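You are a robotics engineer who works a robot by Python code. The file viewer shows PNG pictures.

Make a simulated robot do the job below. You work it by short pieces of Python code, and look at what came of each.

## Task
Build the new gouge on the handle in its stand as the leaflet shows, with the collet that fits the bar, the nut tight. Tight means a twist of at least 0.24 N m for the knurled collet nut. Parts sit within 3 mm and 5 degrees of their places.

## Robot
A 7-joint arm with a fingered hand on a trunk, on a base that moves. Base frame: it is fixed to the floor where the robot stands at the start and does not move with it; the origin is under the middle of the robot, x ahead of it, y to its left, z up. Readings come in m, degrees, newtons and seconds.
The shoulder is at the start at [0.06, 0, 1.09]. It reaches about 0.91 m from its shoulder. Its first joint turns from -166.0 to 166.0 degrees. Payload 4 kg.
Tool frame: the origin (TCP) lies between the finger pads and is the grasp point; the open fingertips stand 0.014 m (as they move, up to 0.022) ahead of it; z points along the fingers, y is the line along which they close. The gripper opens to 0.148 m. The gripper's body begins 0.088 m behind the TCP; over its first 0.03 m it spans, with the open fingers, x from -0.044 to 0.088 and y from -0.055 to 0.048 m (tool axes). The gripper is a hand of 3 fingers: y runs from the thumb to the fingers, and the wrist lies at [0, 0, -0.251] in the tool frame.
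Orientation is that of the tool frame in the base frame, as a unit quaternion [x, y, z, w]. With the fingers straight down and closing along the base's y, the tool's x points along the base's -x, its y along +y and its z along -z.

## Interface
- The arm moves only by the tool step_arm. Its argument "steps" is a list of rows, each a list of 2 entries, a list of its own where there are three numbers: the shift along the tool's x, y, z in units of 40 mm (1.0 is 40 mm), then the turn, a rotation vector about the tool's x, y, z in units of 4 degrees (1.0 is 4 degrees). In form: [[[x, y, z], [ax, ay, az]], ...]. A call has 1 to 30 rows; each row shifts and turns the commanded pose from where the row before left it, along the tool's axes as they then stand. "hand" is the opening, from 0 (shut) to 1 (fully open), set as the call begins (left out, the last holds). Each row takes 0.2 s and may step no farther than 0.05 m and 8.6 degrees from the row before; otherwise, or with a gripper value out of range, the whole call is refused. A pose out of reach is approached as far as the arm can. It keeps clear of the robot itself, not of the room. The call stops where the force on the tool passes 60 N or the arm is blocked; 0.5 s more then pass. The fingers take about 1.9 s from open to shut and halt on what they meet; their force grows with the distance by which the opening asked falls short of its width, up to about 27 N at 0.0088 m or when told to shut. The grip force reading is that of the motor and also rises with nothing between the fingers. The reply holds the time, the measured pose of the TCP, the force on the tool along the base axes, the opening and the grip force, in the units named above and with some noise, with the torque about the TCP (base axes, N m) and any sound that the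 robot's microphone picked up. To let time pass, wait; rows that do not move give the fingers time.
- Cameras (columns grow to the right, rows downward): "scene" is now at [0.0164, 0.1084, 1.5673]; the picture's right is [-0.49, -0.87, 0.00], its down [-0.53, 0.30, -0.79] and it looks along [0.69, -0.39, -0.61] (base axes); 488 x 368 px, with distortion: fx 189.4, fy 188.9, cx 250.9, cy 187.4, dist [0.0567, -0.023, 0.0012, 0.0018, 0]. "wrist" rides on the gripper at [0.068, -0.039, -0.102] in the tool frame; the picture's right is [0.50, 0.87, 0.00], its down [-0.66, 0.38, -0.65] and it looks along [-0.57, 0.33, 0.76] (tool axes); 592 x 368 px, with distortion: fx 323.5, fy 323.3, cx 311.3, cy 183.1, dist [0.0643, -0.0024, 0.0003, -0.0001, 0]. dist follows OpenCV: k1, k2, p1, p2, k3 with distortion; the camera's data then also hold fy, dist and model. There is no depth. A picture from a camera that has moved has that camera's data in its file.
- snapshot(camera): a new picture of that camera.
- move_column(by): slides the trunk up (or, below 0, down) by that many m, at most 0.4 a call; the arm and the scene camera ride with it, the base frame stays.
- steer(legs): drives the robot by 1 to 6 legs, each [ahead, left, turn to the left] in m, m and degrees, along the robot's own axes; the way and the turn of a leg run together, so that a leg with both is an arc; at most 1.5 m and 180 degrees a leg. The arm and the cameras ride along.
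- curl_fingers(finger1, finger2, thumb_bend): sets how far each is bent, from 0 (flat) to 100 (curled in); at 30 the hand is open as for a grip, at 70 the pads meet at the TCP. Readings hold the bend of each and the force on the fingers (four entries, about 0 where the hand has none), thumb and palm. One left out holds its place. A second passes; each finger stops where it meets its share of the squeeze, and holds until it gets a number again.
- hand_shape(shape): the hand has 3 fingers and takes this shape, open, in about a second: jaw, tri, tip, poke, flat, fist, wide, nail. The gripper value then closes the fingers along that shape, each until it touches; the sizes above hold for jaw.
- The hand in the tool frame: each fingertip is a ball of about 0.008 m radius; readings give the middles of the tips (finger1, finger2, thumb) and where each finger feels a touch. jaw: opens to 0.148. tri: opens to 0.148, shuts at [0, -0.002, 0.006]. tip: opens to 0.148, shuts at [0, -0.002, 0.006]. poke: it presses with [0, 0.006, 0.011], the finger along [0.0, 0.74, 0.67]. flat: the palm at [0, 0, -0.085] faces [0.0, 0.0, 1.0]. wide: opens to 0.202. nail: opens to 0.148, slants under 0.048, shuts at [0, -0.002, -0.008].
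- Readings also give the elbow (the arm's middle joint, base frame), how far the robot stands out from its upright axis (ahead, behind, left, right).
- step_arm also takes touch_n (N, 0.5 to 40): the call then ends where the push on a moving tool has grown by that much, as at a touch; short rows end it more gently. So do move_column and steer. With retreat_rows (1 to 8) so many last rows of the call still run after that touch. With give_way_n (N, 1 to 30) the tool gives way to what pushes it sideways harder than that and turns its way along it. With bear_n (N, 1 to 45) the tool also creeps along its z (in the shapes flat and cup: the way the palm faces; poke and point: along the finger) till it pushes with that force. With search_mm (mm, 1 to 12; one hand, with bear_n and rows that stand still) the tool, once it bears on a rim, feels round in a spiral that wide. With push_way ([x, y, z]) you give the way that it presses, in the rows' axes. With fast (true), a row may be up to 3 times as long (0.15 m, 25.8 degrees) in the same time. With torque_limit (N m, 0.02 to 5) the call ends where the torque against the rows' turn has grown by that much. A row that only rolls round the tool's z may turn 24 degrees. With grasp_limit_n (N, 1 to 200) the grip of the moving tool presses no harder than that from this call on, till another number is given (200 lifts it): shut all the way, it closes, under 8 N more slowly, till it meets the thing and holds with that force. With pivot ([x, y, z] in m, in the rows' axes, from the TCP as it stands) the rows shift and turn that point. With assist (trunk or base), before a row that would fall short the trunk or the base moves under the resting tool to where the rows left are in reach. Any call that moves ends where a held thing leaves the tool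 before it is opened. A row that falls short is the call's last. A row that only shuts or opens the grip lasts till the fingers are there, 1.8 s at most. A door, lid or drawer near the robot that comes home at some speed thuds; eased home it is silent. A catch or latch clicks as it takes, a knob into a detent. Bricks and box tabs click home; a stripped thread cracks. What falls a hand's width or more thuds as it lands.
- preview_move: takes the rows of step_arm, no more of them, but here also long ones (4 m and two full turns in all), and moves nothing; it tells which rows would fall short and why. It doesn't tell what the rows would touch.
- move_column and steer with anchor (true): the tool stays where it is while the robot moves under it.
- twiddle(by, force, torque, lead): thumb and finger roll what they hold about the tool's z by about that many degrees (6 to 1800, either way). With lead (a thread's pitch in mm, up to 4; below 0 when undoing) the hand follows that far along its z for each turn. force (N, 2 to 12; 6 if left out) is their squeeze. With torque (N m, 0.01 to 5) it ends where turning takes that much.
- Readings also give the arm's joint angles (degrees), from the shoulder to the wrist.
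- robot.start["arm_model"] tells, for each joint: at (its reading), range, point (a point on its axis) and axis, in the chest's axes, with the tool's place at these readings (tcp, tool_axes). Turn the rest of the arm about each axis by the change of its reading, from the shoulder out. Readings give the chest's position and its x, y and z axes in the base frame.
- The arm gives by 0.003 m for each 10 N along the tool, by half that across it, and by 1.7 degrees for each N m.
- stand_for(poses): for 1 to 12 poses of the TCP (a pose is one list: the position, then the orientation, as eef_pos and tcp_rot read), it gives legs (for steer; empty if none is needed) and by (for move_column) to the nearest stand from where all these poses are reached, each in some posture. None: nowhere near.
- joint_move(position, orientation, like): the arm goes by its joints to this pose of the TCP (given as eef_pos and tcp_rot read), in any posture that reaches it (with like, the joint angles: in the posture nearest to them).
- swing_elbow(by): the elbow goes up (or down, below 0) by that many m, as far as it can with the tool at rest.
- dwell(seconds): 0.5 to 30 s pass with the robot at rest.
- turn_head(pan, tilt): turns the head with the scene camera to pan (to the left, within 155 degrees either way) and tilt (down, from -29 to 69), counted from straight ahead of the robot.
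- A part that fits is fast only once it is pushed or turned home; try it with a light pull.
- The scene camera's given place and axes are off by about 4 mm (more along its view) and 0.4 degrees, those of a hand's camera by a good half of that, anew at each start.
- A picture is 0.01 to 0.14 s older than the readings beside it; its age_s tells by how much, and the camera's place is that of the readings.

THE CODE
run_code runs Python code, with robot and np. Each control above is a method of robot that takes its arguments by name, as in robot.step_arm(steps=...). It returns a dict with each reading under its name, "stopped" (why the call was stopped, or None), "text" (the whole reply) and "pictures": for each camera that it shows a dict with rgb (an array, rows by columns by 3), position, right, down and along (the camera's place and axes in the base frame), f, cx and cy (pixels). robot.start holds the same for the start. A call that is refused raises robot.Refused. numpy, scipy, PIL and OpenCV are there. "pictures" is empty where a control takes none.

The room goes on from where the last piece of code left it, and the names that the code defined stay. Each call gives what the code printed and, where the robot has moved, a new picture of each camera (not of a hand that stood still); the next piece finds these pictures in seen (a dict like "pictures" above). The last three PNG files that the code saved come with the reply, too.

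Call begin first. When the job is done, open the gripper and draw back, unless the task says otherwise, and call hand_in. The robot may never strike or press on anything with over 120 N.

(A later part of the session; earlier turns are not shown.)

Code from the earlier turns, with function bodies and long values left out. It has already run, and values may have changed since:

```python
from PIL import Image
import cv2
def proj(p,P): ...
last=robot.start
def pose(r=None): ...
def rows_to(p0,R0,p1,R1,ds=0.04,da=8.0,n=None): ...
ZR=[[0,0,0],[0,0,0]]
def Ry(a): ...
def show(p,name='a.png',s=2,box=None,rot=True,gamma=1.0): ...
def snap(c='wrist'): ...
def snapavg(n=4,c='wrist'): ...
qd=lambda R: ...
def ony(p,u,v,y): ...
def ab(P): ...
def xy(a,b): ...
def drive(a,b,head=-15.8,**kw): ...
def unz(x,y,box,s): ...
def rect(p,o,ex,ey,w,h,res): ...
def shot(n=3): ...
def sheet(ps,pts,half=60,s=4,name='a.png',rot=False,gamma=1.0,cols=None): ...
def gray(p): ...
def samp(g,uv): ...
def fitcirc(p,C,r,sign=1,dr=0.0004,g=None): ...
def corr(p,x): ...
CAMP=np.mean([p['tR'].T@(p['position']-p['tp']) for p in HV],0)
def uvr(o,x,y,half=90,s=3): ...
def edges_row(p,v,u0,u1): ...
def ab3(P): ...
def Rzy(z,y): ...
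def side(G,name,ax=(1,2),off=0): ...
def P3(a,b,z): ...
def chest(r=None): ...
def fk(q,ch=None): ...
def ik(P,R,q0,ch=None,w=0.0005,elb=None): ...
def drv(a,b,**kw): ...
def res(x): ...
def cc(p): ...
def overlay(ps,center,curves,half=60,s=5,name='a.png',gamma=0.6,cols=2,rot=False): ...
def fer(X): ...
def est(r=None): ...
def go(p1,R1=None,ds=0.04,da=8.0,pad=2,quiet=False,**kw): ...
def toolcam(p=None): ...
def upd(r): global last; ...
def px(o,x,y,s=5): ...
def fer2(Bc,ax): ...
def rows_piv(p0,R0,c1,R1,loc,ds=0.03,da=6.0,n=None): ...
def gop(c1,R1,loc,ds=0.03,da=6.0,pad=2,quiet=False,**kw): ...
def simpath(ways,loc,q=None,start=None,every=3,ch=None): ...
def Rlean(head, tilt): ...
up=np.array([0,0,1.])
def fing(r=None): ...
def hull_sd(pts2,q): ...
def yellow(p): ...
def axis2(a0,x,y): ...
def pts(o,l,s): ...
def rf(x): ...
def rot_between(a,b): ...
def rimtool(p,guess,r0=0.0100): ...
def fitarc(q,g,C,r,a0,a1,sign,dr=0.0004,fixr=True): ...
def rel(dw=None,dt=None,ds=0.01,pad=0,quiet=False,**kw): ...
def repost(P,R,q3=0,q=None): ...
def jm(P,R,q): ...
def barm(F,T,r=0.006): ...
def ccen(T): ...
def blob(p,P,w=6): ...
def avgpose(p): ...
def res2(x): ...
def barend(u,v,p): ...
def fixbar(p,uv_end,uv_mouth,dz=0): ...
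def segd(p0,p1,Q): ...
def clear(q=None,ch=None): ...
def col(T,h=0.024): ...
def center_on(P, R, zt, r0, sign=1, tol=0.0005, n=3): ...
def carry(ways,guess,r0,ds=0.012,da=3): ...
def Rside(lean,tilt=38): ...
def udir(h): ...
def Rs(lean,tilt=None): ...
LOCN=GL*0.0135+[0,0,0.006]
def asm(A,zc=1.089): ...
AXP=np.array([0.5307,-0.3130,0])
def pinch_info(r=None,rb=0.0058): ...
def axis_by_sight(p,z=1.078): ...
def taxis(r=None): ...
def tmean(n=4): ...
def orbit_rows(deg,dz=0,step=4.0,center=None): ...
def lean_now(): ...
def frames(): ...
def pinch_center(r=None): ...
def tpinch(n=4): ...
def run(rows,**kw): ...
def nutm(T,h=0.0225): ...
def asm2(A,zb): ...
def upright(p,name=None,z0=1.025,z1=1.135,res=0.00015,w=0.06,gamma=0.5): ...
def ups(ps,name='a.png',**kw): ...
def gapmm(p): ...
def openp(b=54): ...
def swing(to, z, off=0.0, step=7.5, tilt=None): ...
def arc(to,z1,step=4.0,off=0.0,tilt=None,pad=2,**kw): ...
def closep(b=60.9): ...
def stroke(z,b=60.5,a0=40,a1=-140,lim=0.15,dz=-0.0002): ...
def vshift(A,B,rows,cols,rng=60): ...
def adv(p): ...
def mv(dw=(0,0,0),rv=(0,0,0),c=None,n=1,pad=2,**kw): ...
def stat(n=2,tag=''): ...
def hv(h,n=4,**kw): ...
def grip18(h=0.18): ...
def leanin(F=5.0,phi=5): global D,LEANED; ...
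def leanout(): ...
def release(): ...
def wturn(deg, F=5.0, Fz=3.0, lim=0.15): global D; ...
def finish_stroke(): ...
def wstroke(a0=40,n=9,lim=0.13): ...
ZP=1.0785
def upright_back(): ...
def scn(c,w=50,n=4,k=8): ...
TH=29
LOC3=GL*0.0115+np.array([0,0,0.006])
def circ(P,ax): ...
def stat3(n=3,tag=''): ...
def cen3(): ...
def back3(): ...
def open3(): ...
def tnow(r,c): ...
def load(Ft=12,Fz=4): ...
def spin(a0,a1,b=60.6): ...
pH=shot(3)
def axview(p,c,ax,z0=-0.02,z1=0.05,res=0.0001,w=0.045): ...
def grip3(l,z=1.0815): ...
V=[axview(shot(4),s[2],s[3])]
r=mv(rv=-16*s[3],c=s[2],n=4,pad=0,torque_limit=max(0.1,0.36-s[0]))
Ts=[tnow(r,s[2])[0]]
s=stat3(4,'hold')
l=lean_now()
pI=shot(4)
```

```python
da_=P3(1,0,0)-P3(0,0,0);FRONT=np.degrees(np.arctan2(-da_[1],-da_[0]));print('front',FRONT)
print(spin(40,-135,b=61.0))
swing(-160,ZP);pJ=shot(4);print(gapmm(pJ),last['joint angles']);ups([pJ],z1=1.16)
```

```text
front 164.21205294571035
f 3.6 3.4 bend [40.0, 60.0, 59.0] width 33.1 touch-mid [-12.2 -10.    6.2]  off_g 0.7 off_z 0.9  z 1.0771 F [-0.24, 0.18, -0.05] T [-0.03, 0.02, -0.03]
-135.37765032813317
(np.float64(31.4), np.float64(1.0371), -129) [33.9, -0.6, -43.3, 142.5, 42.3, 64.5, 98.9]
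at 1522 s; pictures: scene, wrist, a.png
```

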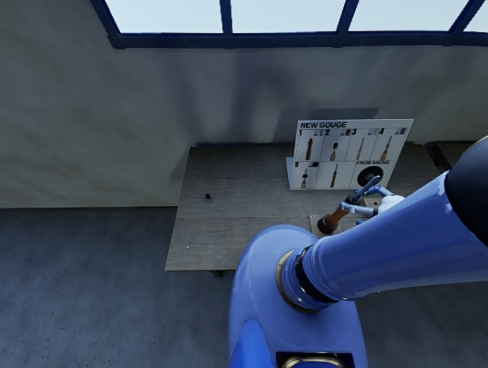

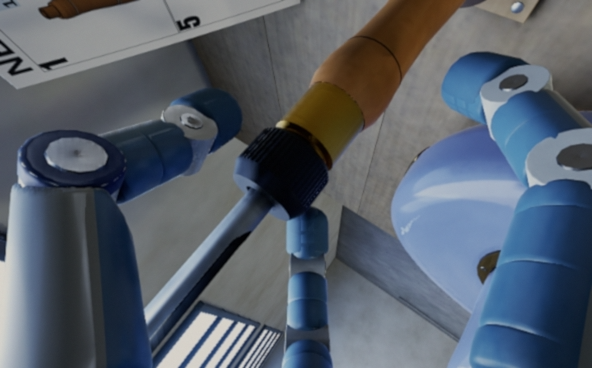

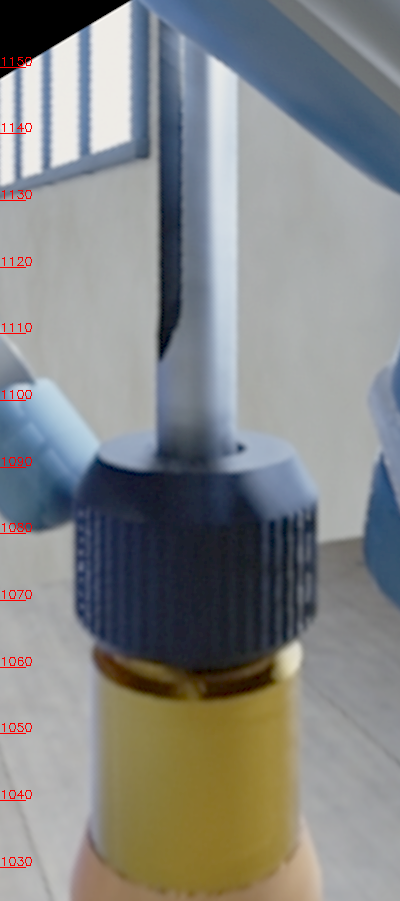

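```python
def barprof(p,z0=1.116,z1=1.138,res=0.00005,w=0.024):
    q=cc(avgpose(p));v=AXP+up*1.125-q['position'];v[2]=0;d=np.linalg.norm(v);v/=d;e=np.cross(v,up)
    img=rect(q,AXP+up*z0-e*w/2,e,up,w,z1-z0,res).astype(float);az=np.degrees(np.arctan2(-v[1],-v[0]))
    return img,az,d,res,w
def edges(p):
    img,az,d,res,w=barprof(p);g=(img/255.)**0.5;pr=g.mean(0);gr=np.linalg.norm(np.gradient(pr,axis=0),axis=1);x=(np.arange(len(gr))+0.5)*res-w/2
    from scipy.signal import find_peaks
    pk,_=find_peaks(gr,prominence=gr.max()*0.08);return az,d,[(round(x[i]*1000,2),round(gr[i],3)) for i in pk]
print(edges(pI));print(edges(pJ))
print(spin(-120,-131,b=61.0))
swing(-160,ZP);pK=shot(4);print(edges(pK));ups([pJ,pK],z1=1.16)
```

```text
(np.float64(-13.838924056496658), np.float64(0.13581392500536996), [(np.float64(-5.38), np.float64(0.033)), (np.float64(-4.52), np.float64(0.011)), (np.float64(-3.72), np.float64(0.024)), (np.float64(-2.77), np.float64(0.02)), (np.float64(0.88), np.float64(0.017)), (np.float64(2.58), np.float64(0.011)), (np.float64(4.03), np.float64(0.041)), (np.float64(4.93), np.float64(0.012)), (np.float64(6.08), np.float64(0.02))])
(np.float64(-128.5155951240955), np.float64(0.1331702517730565), [(np.float64(-6.02), np.float64(0.057)), (np.float64(-5.42), np.float64(0.014)), (np.float64(-3.42), np.float64(0.01)), (np.float64(-2.87), np.float64(0.039)), (np.float64(1.48), np.float64(0.019)), (np.float64(5.53), np.float64(0.025))])
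f 8.5 8.6 bend [40.0, 61.0, 59.0] width 34.7 touch-mid [-8.8 -5.9  3.6]  off_g -3.1 off_z 0.8  z 1.0781 F [0.46, 1.02, 1.14] T [0.03, 0.01, 0.07]
-131.64862774390926
(np.float64(-128.27095318279174), np.float64(0.13331516718052444), [(np.float64(-4.32), np.float64(0.056)), (np.float64(-3.78), np.float64(0.015)), (np.float64(-2.72), np.float64(0.009)), (np.float64(-2.17), np.float64(0.038)), (np.float64(2.93), np.float64(0.019)), (np.float64(6.93), np.float64(0.025))])
at 1531 s; pictures: scene, wrist, a.png
```

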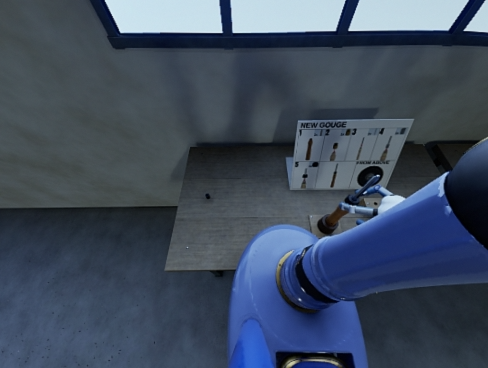

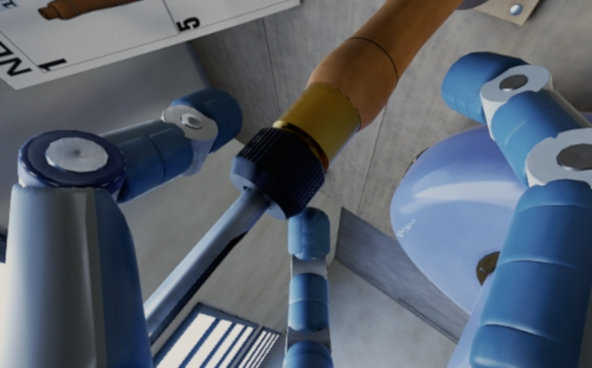

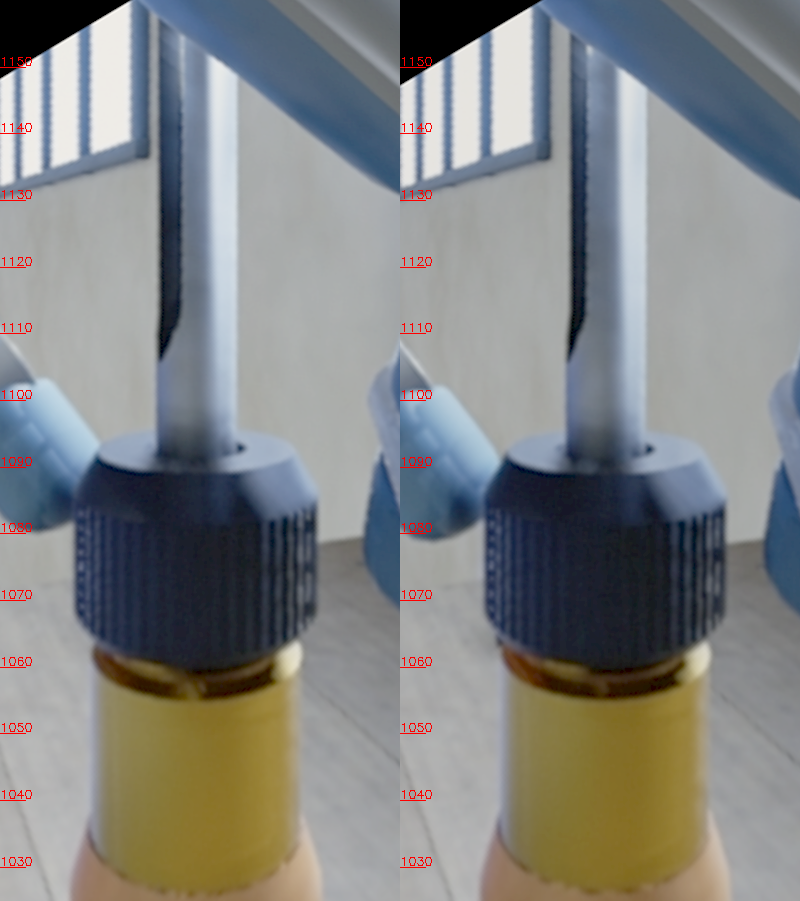

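```python
swing(40,ZP,step=6)
print(robot.preview_move(steps=orbit_rows(50,step=5))['text'][:700]);print(last['joint angles'],last['elbow'])
```

```text
would fall short: row 7, 8, 9, 10, 11 (row 7: joint 4 at its end (1 is at the shoulder); short by 0.002 m and 4.0 degrees; the last pose is in reach with the trunk moved by -0.1 m; with assist the robot looks for a place from which the rows are in reach)
fingertips at the last pose, as now bent (base frame): [[0.532, -0.257, 1.027], [0.564, -0.318, 1.082], [0.498, -0.318, 1.082]]
[-3.1, 6.3, -3.3, 134.5, -35.8, 69.9, 25.7] [0.4469, -0.1289, 1.4827]
at 1540 s; pictures: scene, wrist
```

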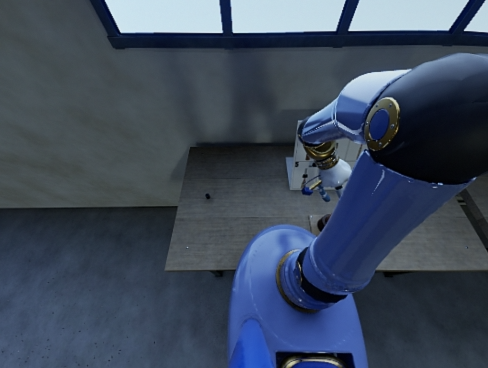

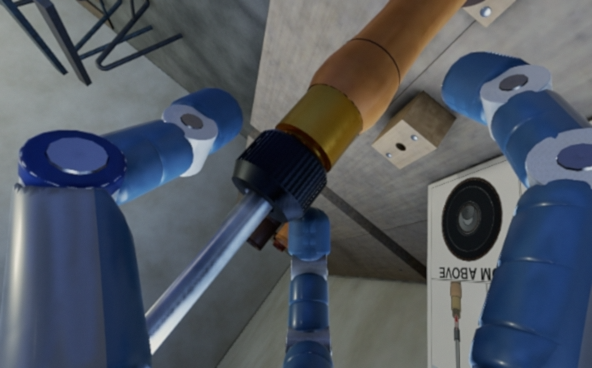

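```python
swing(62,ZP,step=5);pL=shot(6);print(edges(pL));ups([pL,pK],z1=1.16)
Image.fromarray(np.vstack([(255*(barprof(p)[0]/255)**0.5).astype(np.uint8)[::2] for p in(pL,pK,pI)])).save('b.png')
```

```text
(np.float64(93.77197727423271), np.float64(0.1337596064624066), [(np.float64(-6.32), np.float64(0.023)), (np.float64(-2.98), np.float64(0.014)), (np.float64(1.53), np.float64(0.007)), (np.float64(2.72), np.float64(0.048)), (np.float64(4.22), np.float64(0.013)), (np.float64(4.82), np.float64(0.054))])
at 1542 s; pictures: scene, wrist, a.png, b.png
```

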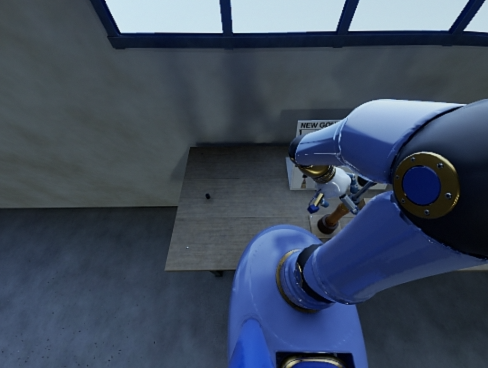

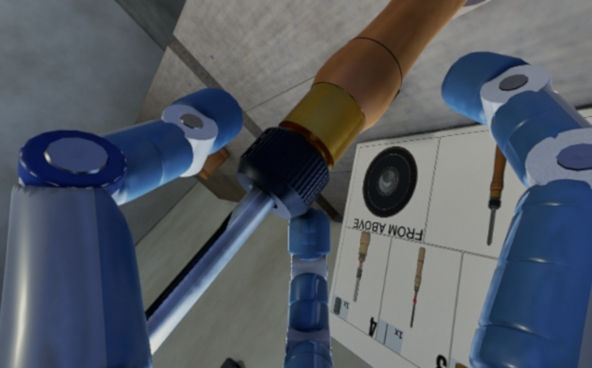

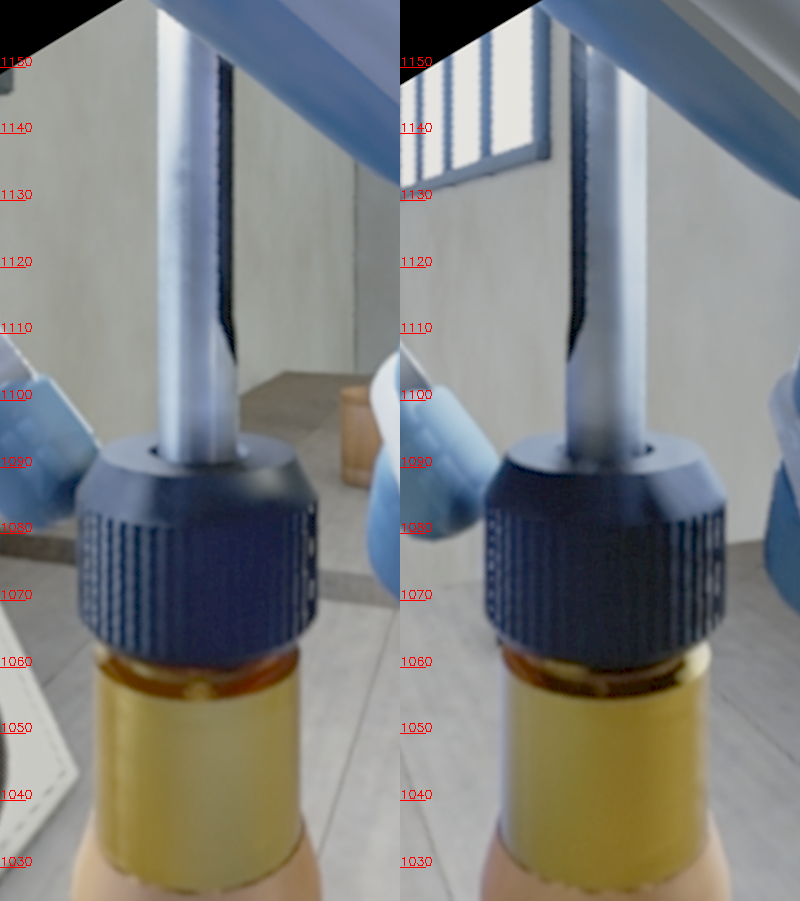

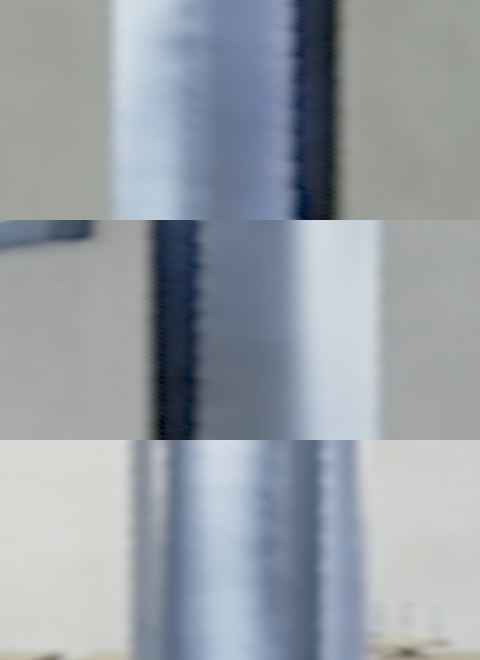

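```python
crop_=pL['rgb'][130:250,340:450];Image.fromarray((255*(cv2.resize(crop_[::-1,::-1],None,fx=7,fy=7,interpolation=cv2.INTER_CUBIC)/255.)**0.55).astype(np.uint8)).save('b.png')
swing(-50,ZP,step=6);openp(45);l=-50
gop(AXP+udir(l)*0.07+up*1.08,Rs(l),LOCN,ds=0.01)
gop(AXP+udir(l)*0.10+up*1.16,Rs(l,20),LOCN,ds=0.015,da=4)
gop(AXP+udir(l)*0.10+up*1.27,Rs(l,0),LOCN,ds=0.02,da=4)
p=shot(3);Image.fromarray(p['rgb']).resize((1184,736),Image.LANCZOS).save('a.png')
```

```text
t 1549.6 pos [ 0.5852 -0.3749  1.0755] z [-0.43   0.512 -0.743] y [-0.421 -0.842 -0.337] F [0.9, -1.5, 0.0] T [0.01, 0.01, -0.03] open 0.0871 ff 0.0 [0.1, 0.0, 0.0, 0.0, 0.0, 0.0] stop None
t 1551.2 pos [ 0.6048 -0.3995  1.1614] z [-0.218  0.26  -0.94 ] y [-0.359 -0.918 -0.171] F [0.8, 1.2, -0.3] T [-0.04, -0.03, -0.01] open 0.0871 ff 0.1 [0.0, 0.0, 0.0, 0.0, 0.0, 0.0] stop None
t 1553.1 pos [ 0.6038 -0.4004  1.2762] z [-0.002  0.002 -1.   ] y [-0.344 -0.939 -0.002] F [0.2, 0.0, -0.6] T [0.01, 0.0, -0.04] open 0.0871 ff 0.1 [0.1, 0.1, 0.1, 0.0, 0.0, 0.1] stop None
at 1553 s; pictures: scene, wrist, b.png, a.png
```

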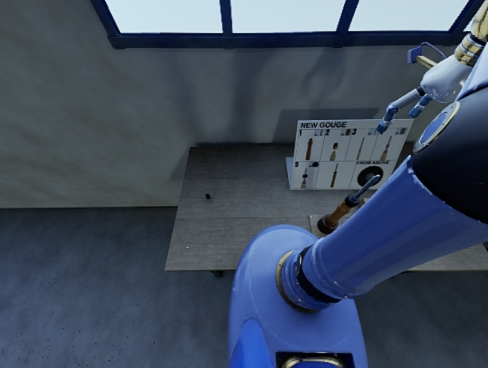

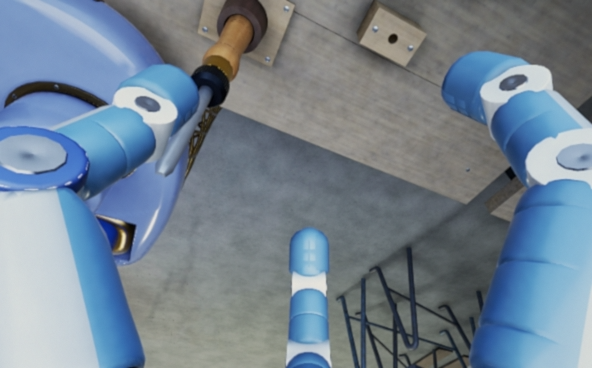

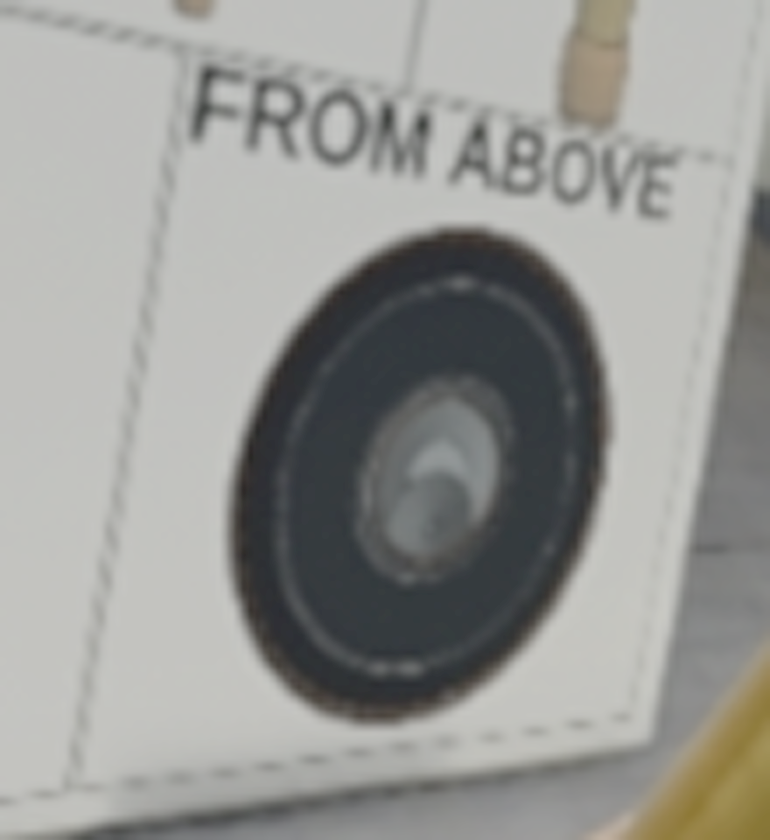

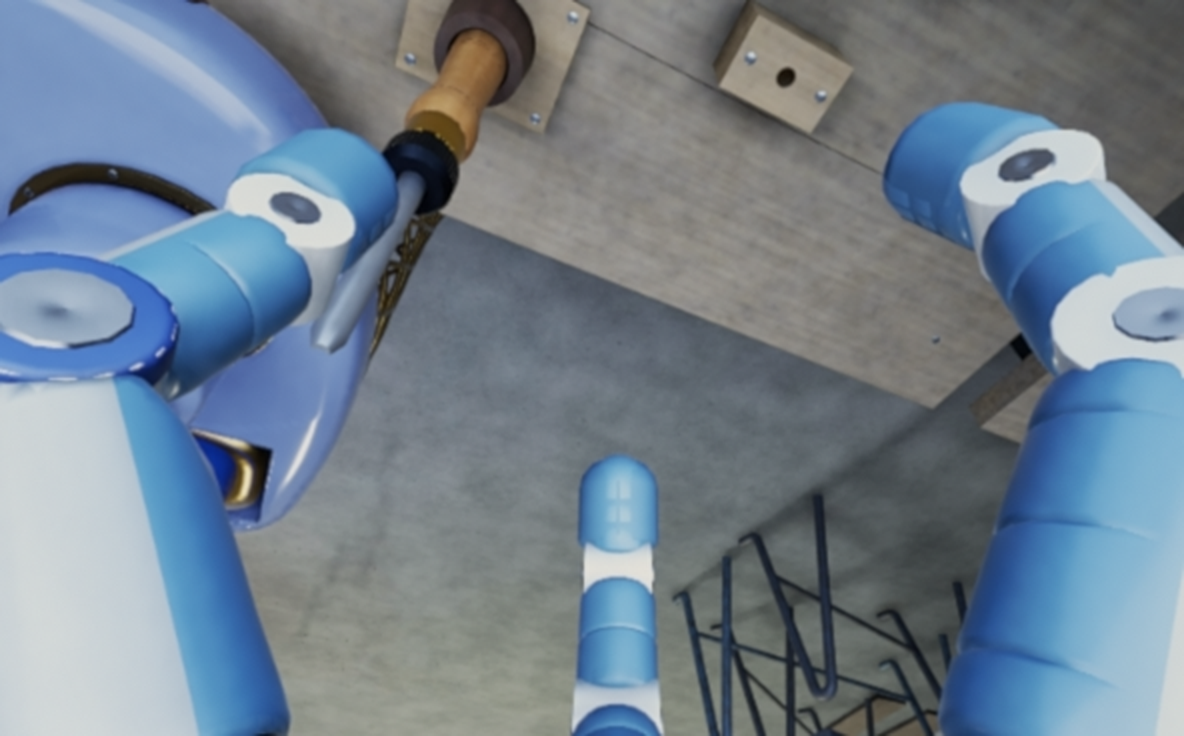

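```python
upd(robot.step_arm(steps=[ZR]*6,hand=1.0))
go(AXP+udir(-50)*0.10+up*1.33,None)
r=upd(robot.steer(legs=[[-0.25,0,0]]));print(r['robot x, y, heading'],r['eef_pos'],r['stopped'])
tp,tR=pose();print(ab3(tp))
print(robot.preview_move(steps=rows_to(tp,tR,AXP+udir(164)*0.09+up*1.28,Rs(104,0),0.04,8)[:30])['text'][:500])
```

```text
t 1556.3 pos [ 0.5951 -0.3884  1.3298] z [-0.002  0.002 -1.   ] y [-0.344 -0.939 -0.002] F [0.2, 0.2, -0.1] T [0.0, -0.01, 0.02] open 0.1467 ff 0.1 [0.1, 0.0, 0.1, 0.1, 0.0, 0.0] stop None
[0.0777, -0.027, -16.2] [0.3512, -0.3197, 1.3293] None
[-0.008   0.6689  1.3293]
every row is in reach
fingertips at the last pose, as now bent (base frame): [[0.425, -0.208, 1.275], [0.524, -0.31, 1.274], [0.386, -0.345, 1.275]]
at 1558 s; pictures: scene, wrist
```

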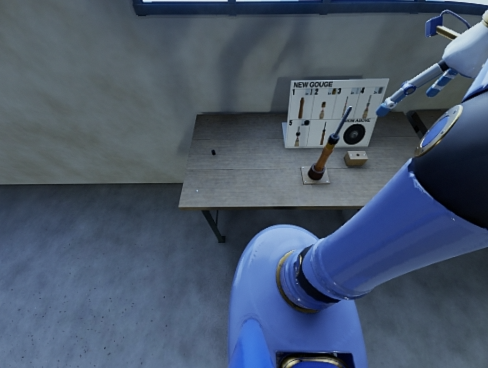

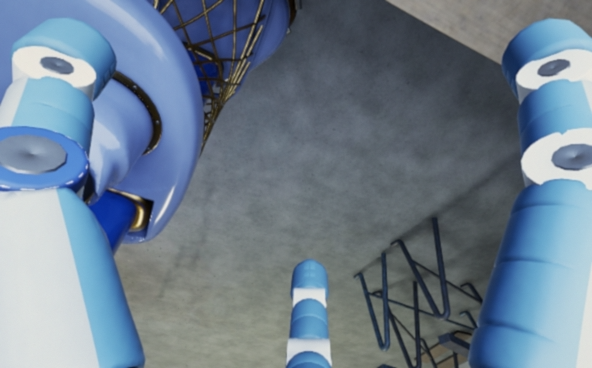

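```python
Rf=Rs(104+18,0);cam=AXP+udir(164.2)*0.22+up*1.37;Pf=cam-Rf@CAMP
tp,tR=pose();rows=rows_to(tp,tR,Pf,Rf,0.04,8);print(len(rows),robot.preview_move(steps=rows[:30])['text'][:300])
go(Pf+up*0.05,Rs(60,0),quiet=True);go(Pf,Rf)
pM=shot(6);q=cc(avgpose(pM));img=cv2.resize(pM['rgb'],None,fx=2,fy=2,interpolation=cv2.INTER_CUBIC)
for z in(1.2135,1.0925,1.038,0.90):
    x,y=np.array(proj(q,np.array([AXP+up*z]))).ravel()[:2];cv2.circle(img,(int(2*x+0.5),int(2*y+0.5)),2,(255,0,0),-1)
Image.fromarray(img).save('a.png');ups([pM],'b.png',z0=1.0,z1=1.23,res=0.00025);print(edges(pM))
```

```text
22 every row is in reach
fingertips at the last pose, as now bent (base frame): [[0.355, -0.18, 1.265], [0.481, -0.247, 1.265], [0.36, -0.322, 1.266]]
t 1563.8 pos [ 0.3976 -0.2488  1.2689] z [-0.001  0.002 -1.   ] y [0.468 0.884 0.001] F [-0.4, 0.6, -0.6] T [-0.03, 0.0, -0.02] open 0.1467 ff 0.0 [0.1, 0.0, 0.1, 0.0, 0.0, 0.0] stop None
(np.float64(164.13637128712037), np.float64(0.22363135695150554), [(np.float64(-9.88), np.float64(0.004)), (np.float64(-8.28), np.float64(0.005)), (np.float64(-5.78), np.float64(0.01)), (np.float64(-2.68), np.float64(0.01)), (np.float64(0.47), np.float64(0.002)), (np.float64(3.68), np.float64(0.009)), (np.float64(6.02), np.float64(0.008))])
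at 1564 s; pictures: scene, wrist, a.png, b.png
```

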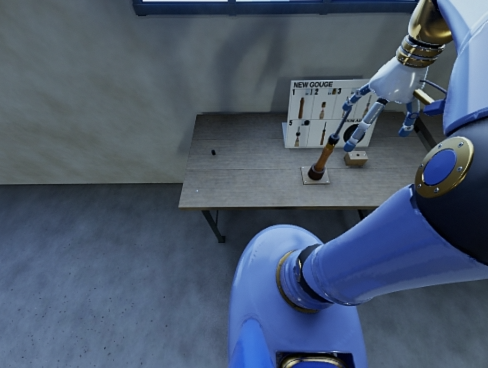

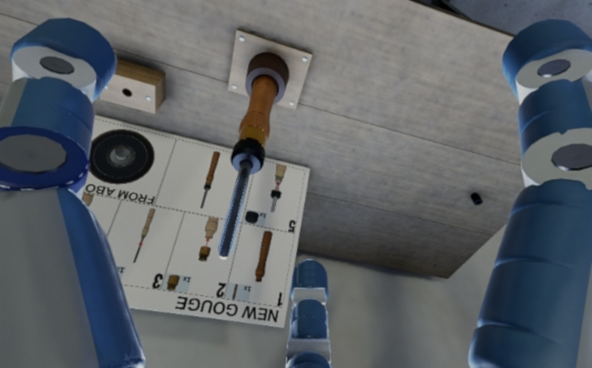

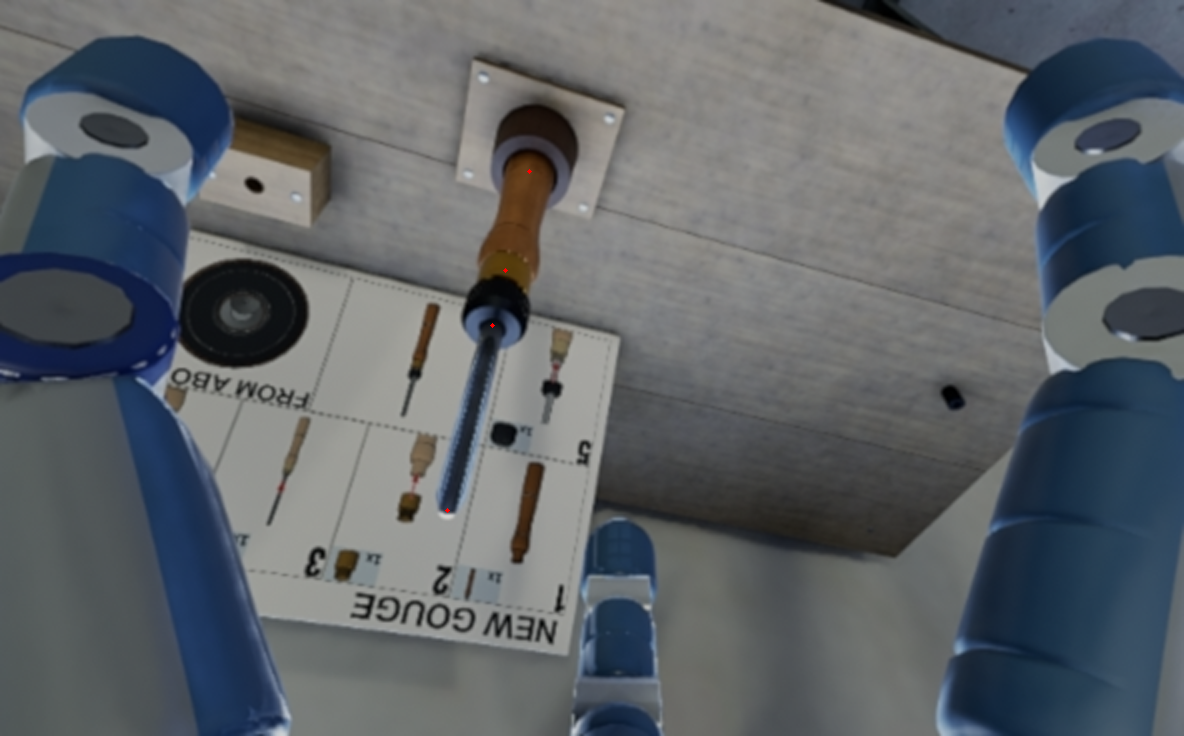

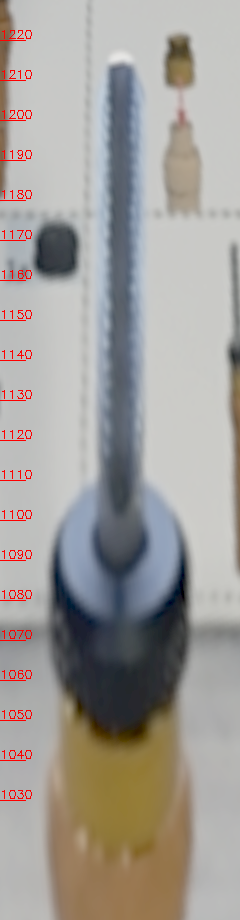

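```python
tp,tR=pose();go(tp+udir(164)*0.04+up*0.07,None);r=upd(robot.dwell(seconds=2));print(r['eef_pos'],r['opening'],r['mean force'])
```

```text
t 1564.9 pos [ 0.3604 -0.2376  1.3368] z [ 0.  0. -1.] y [0.473 0.881 0.   ] F [0.1, 0.2, -0.9] T [-0.01, 0.02, 0.0] open 0.1466 ff 0.0 [0.0, 0.0, 0.1, 0.0, 0.1, 0.0] stop None
[0.3602, -0.2375, 1.3366] 0.1466 [0.08, 0.25, -0.02]
at 1567 s; pictures: scene, wrist
```

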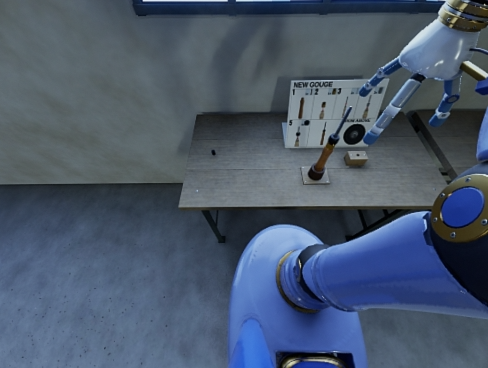

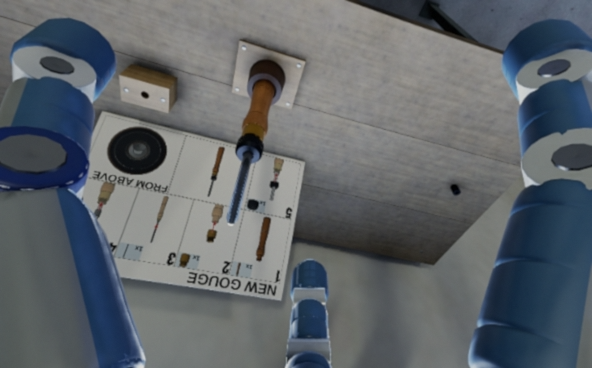

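Request:
hand_in()

```text
Handed in.
```

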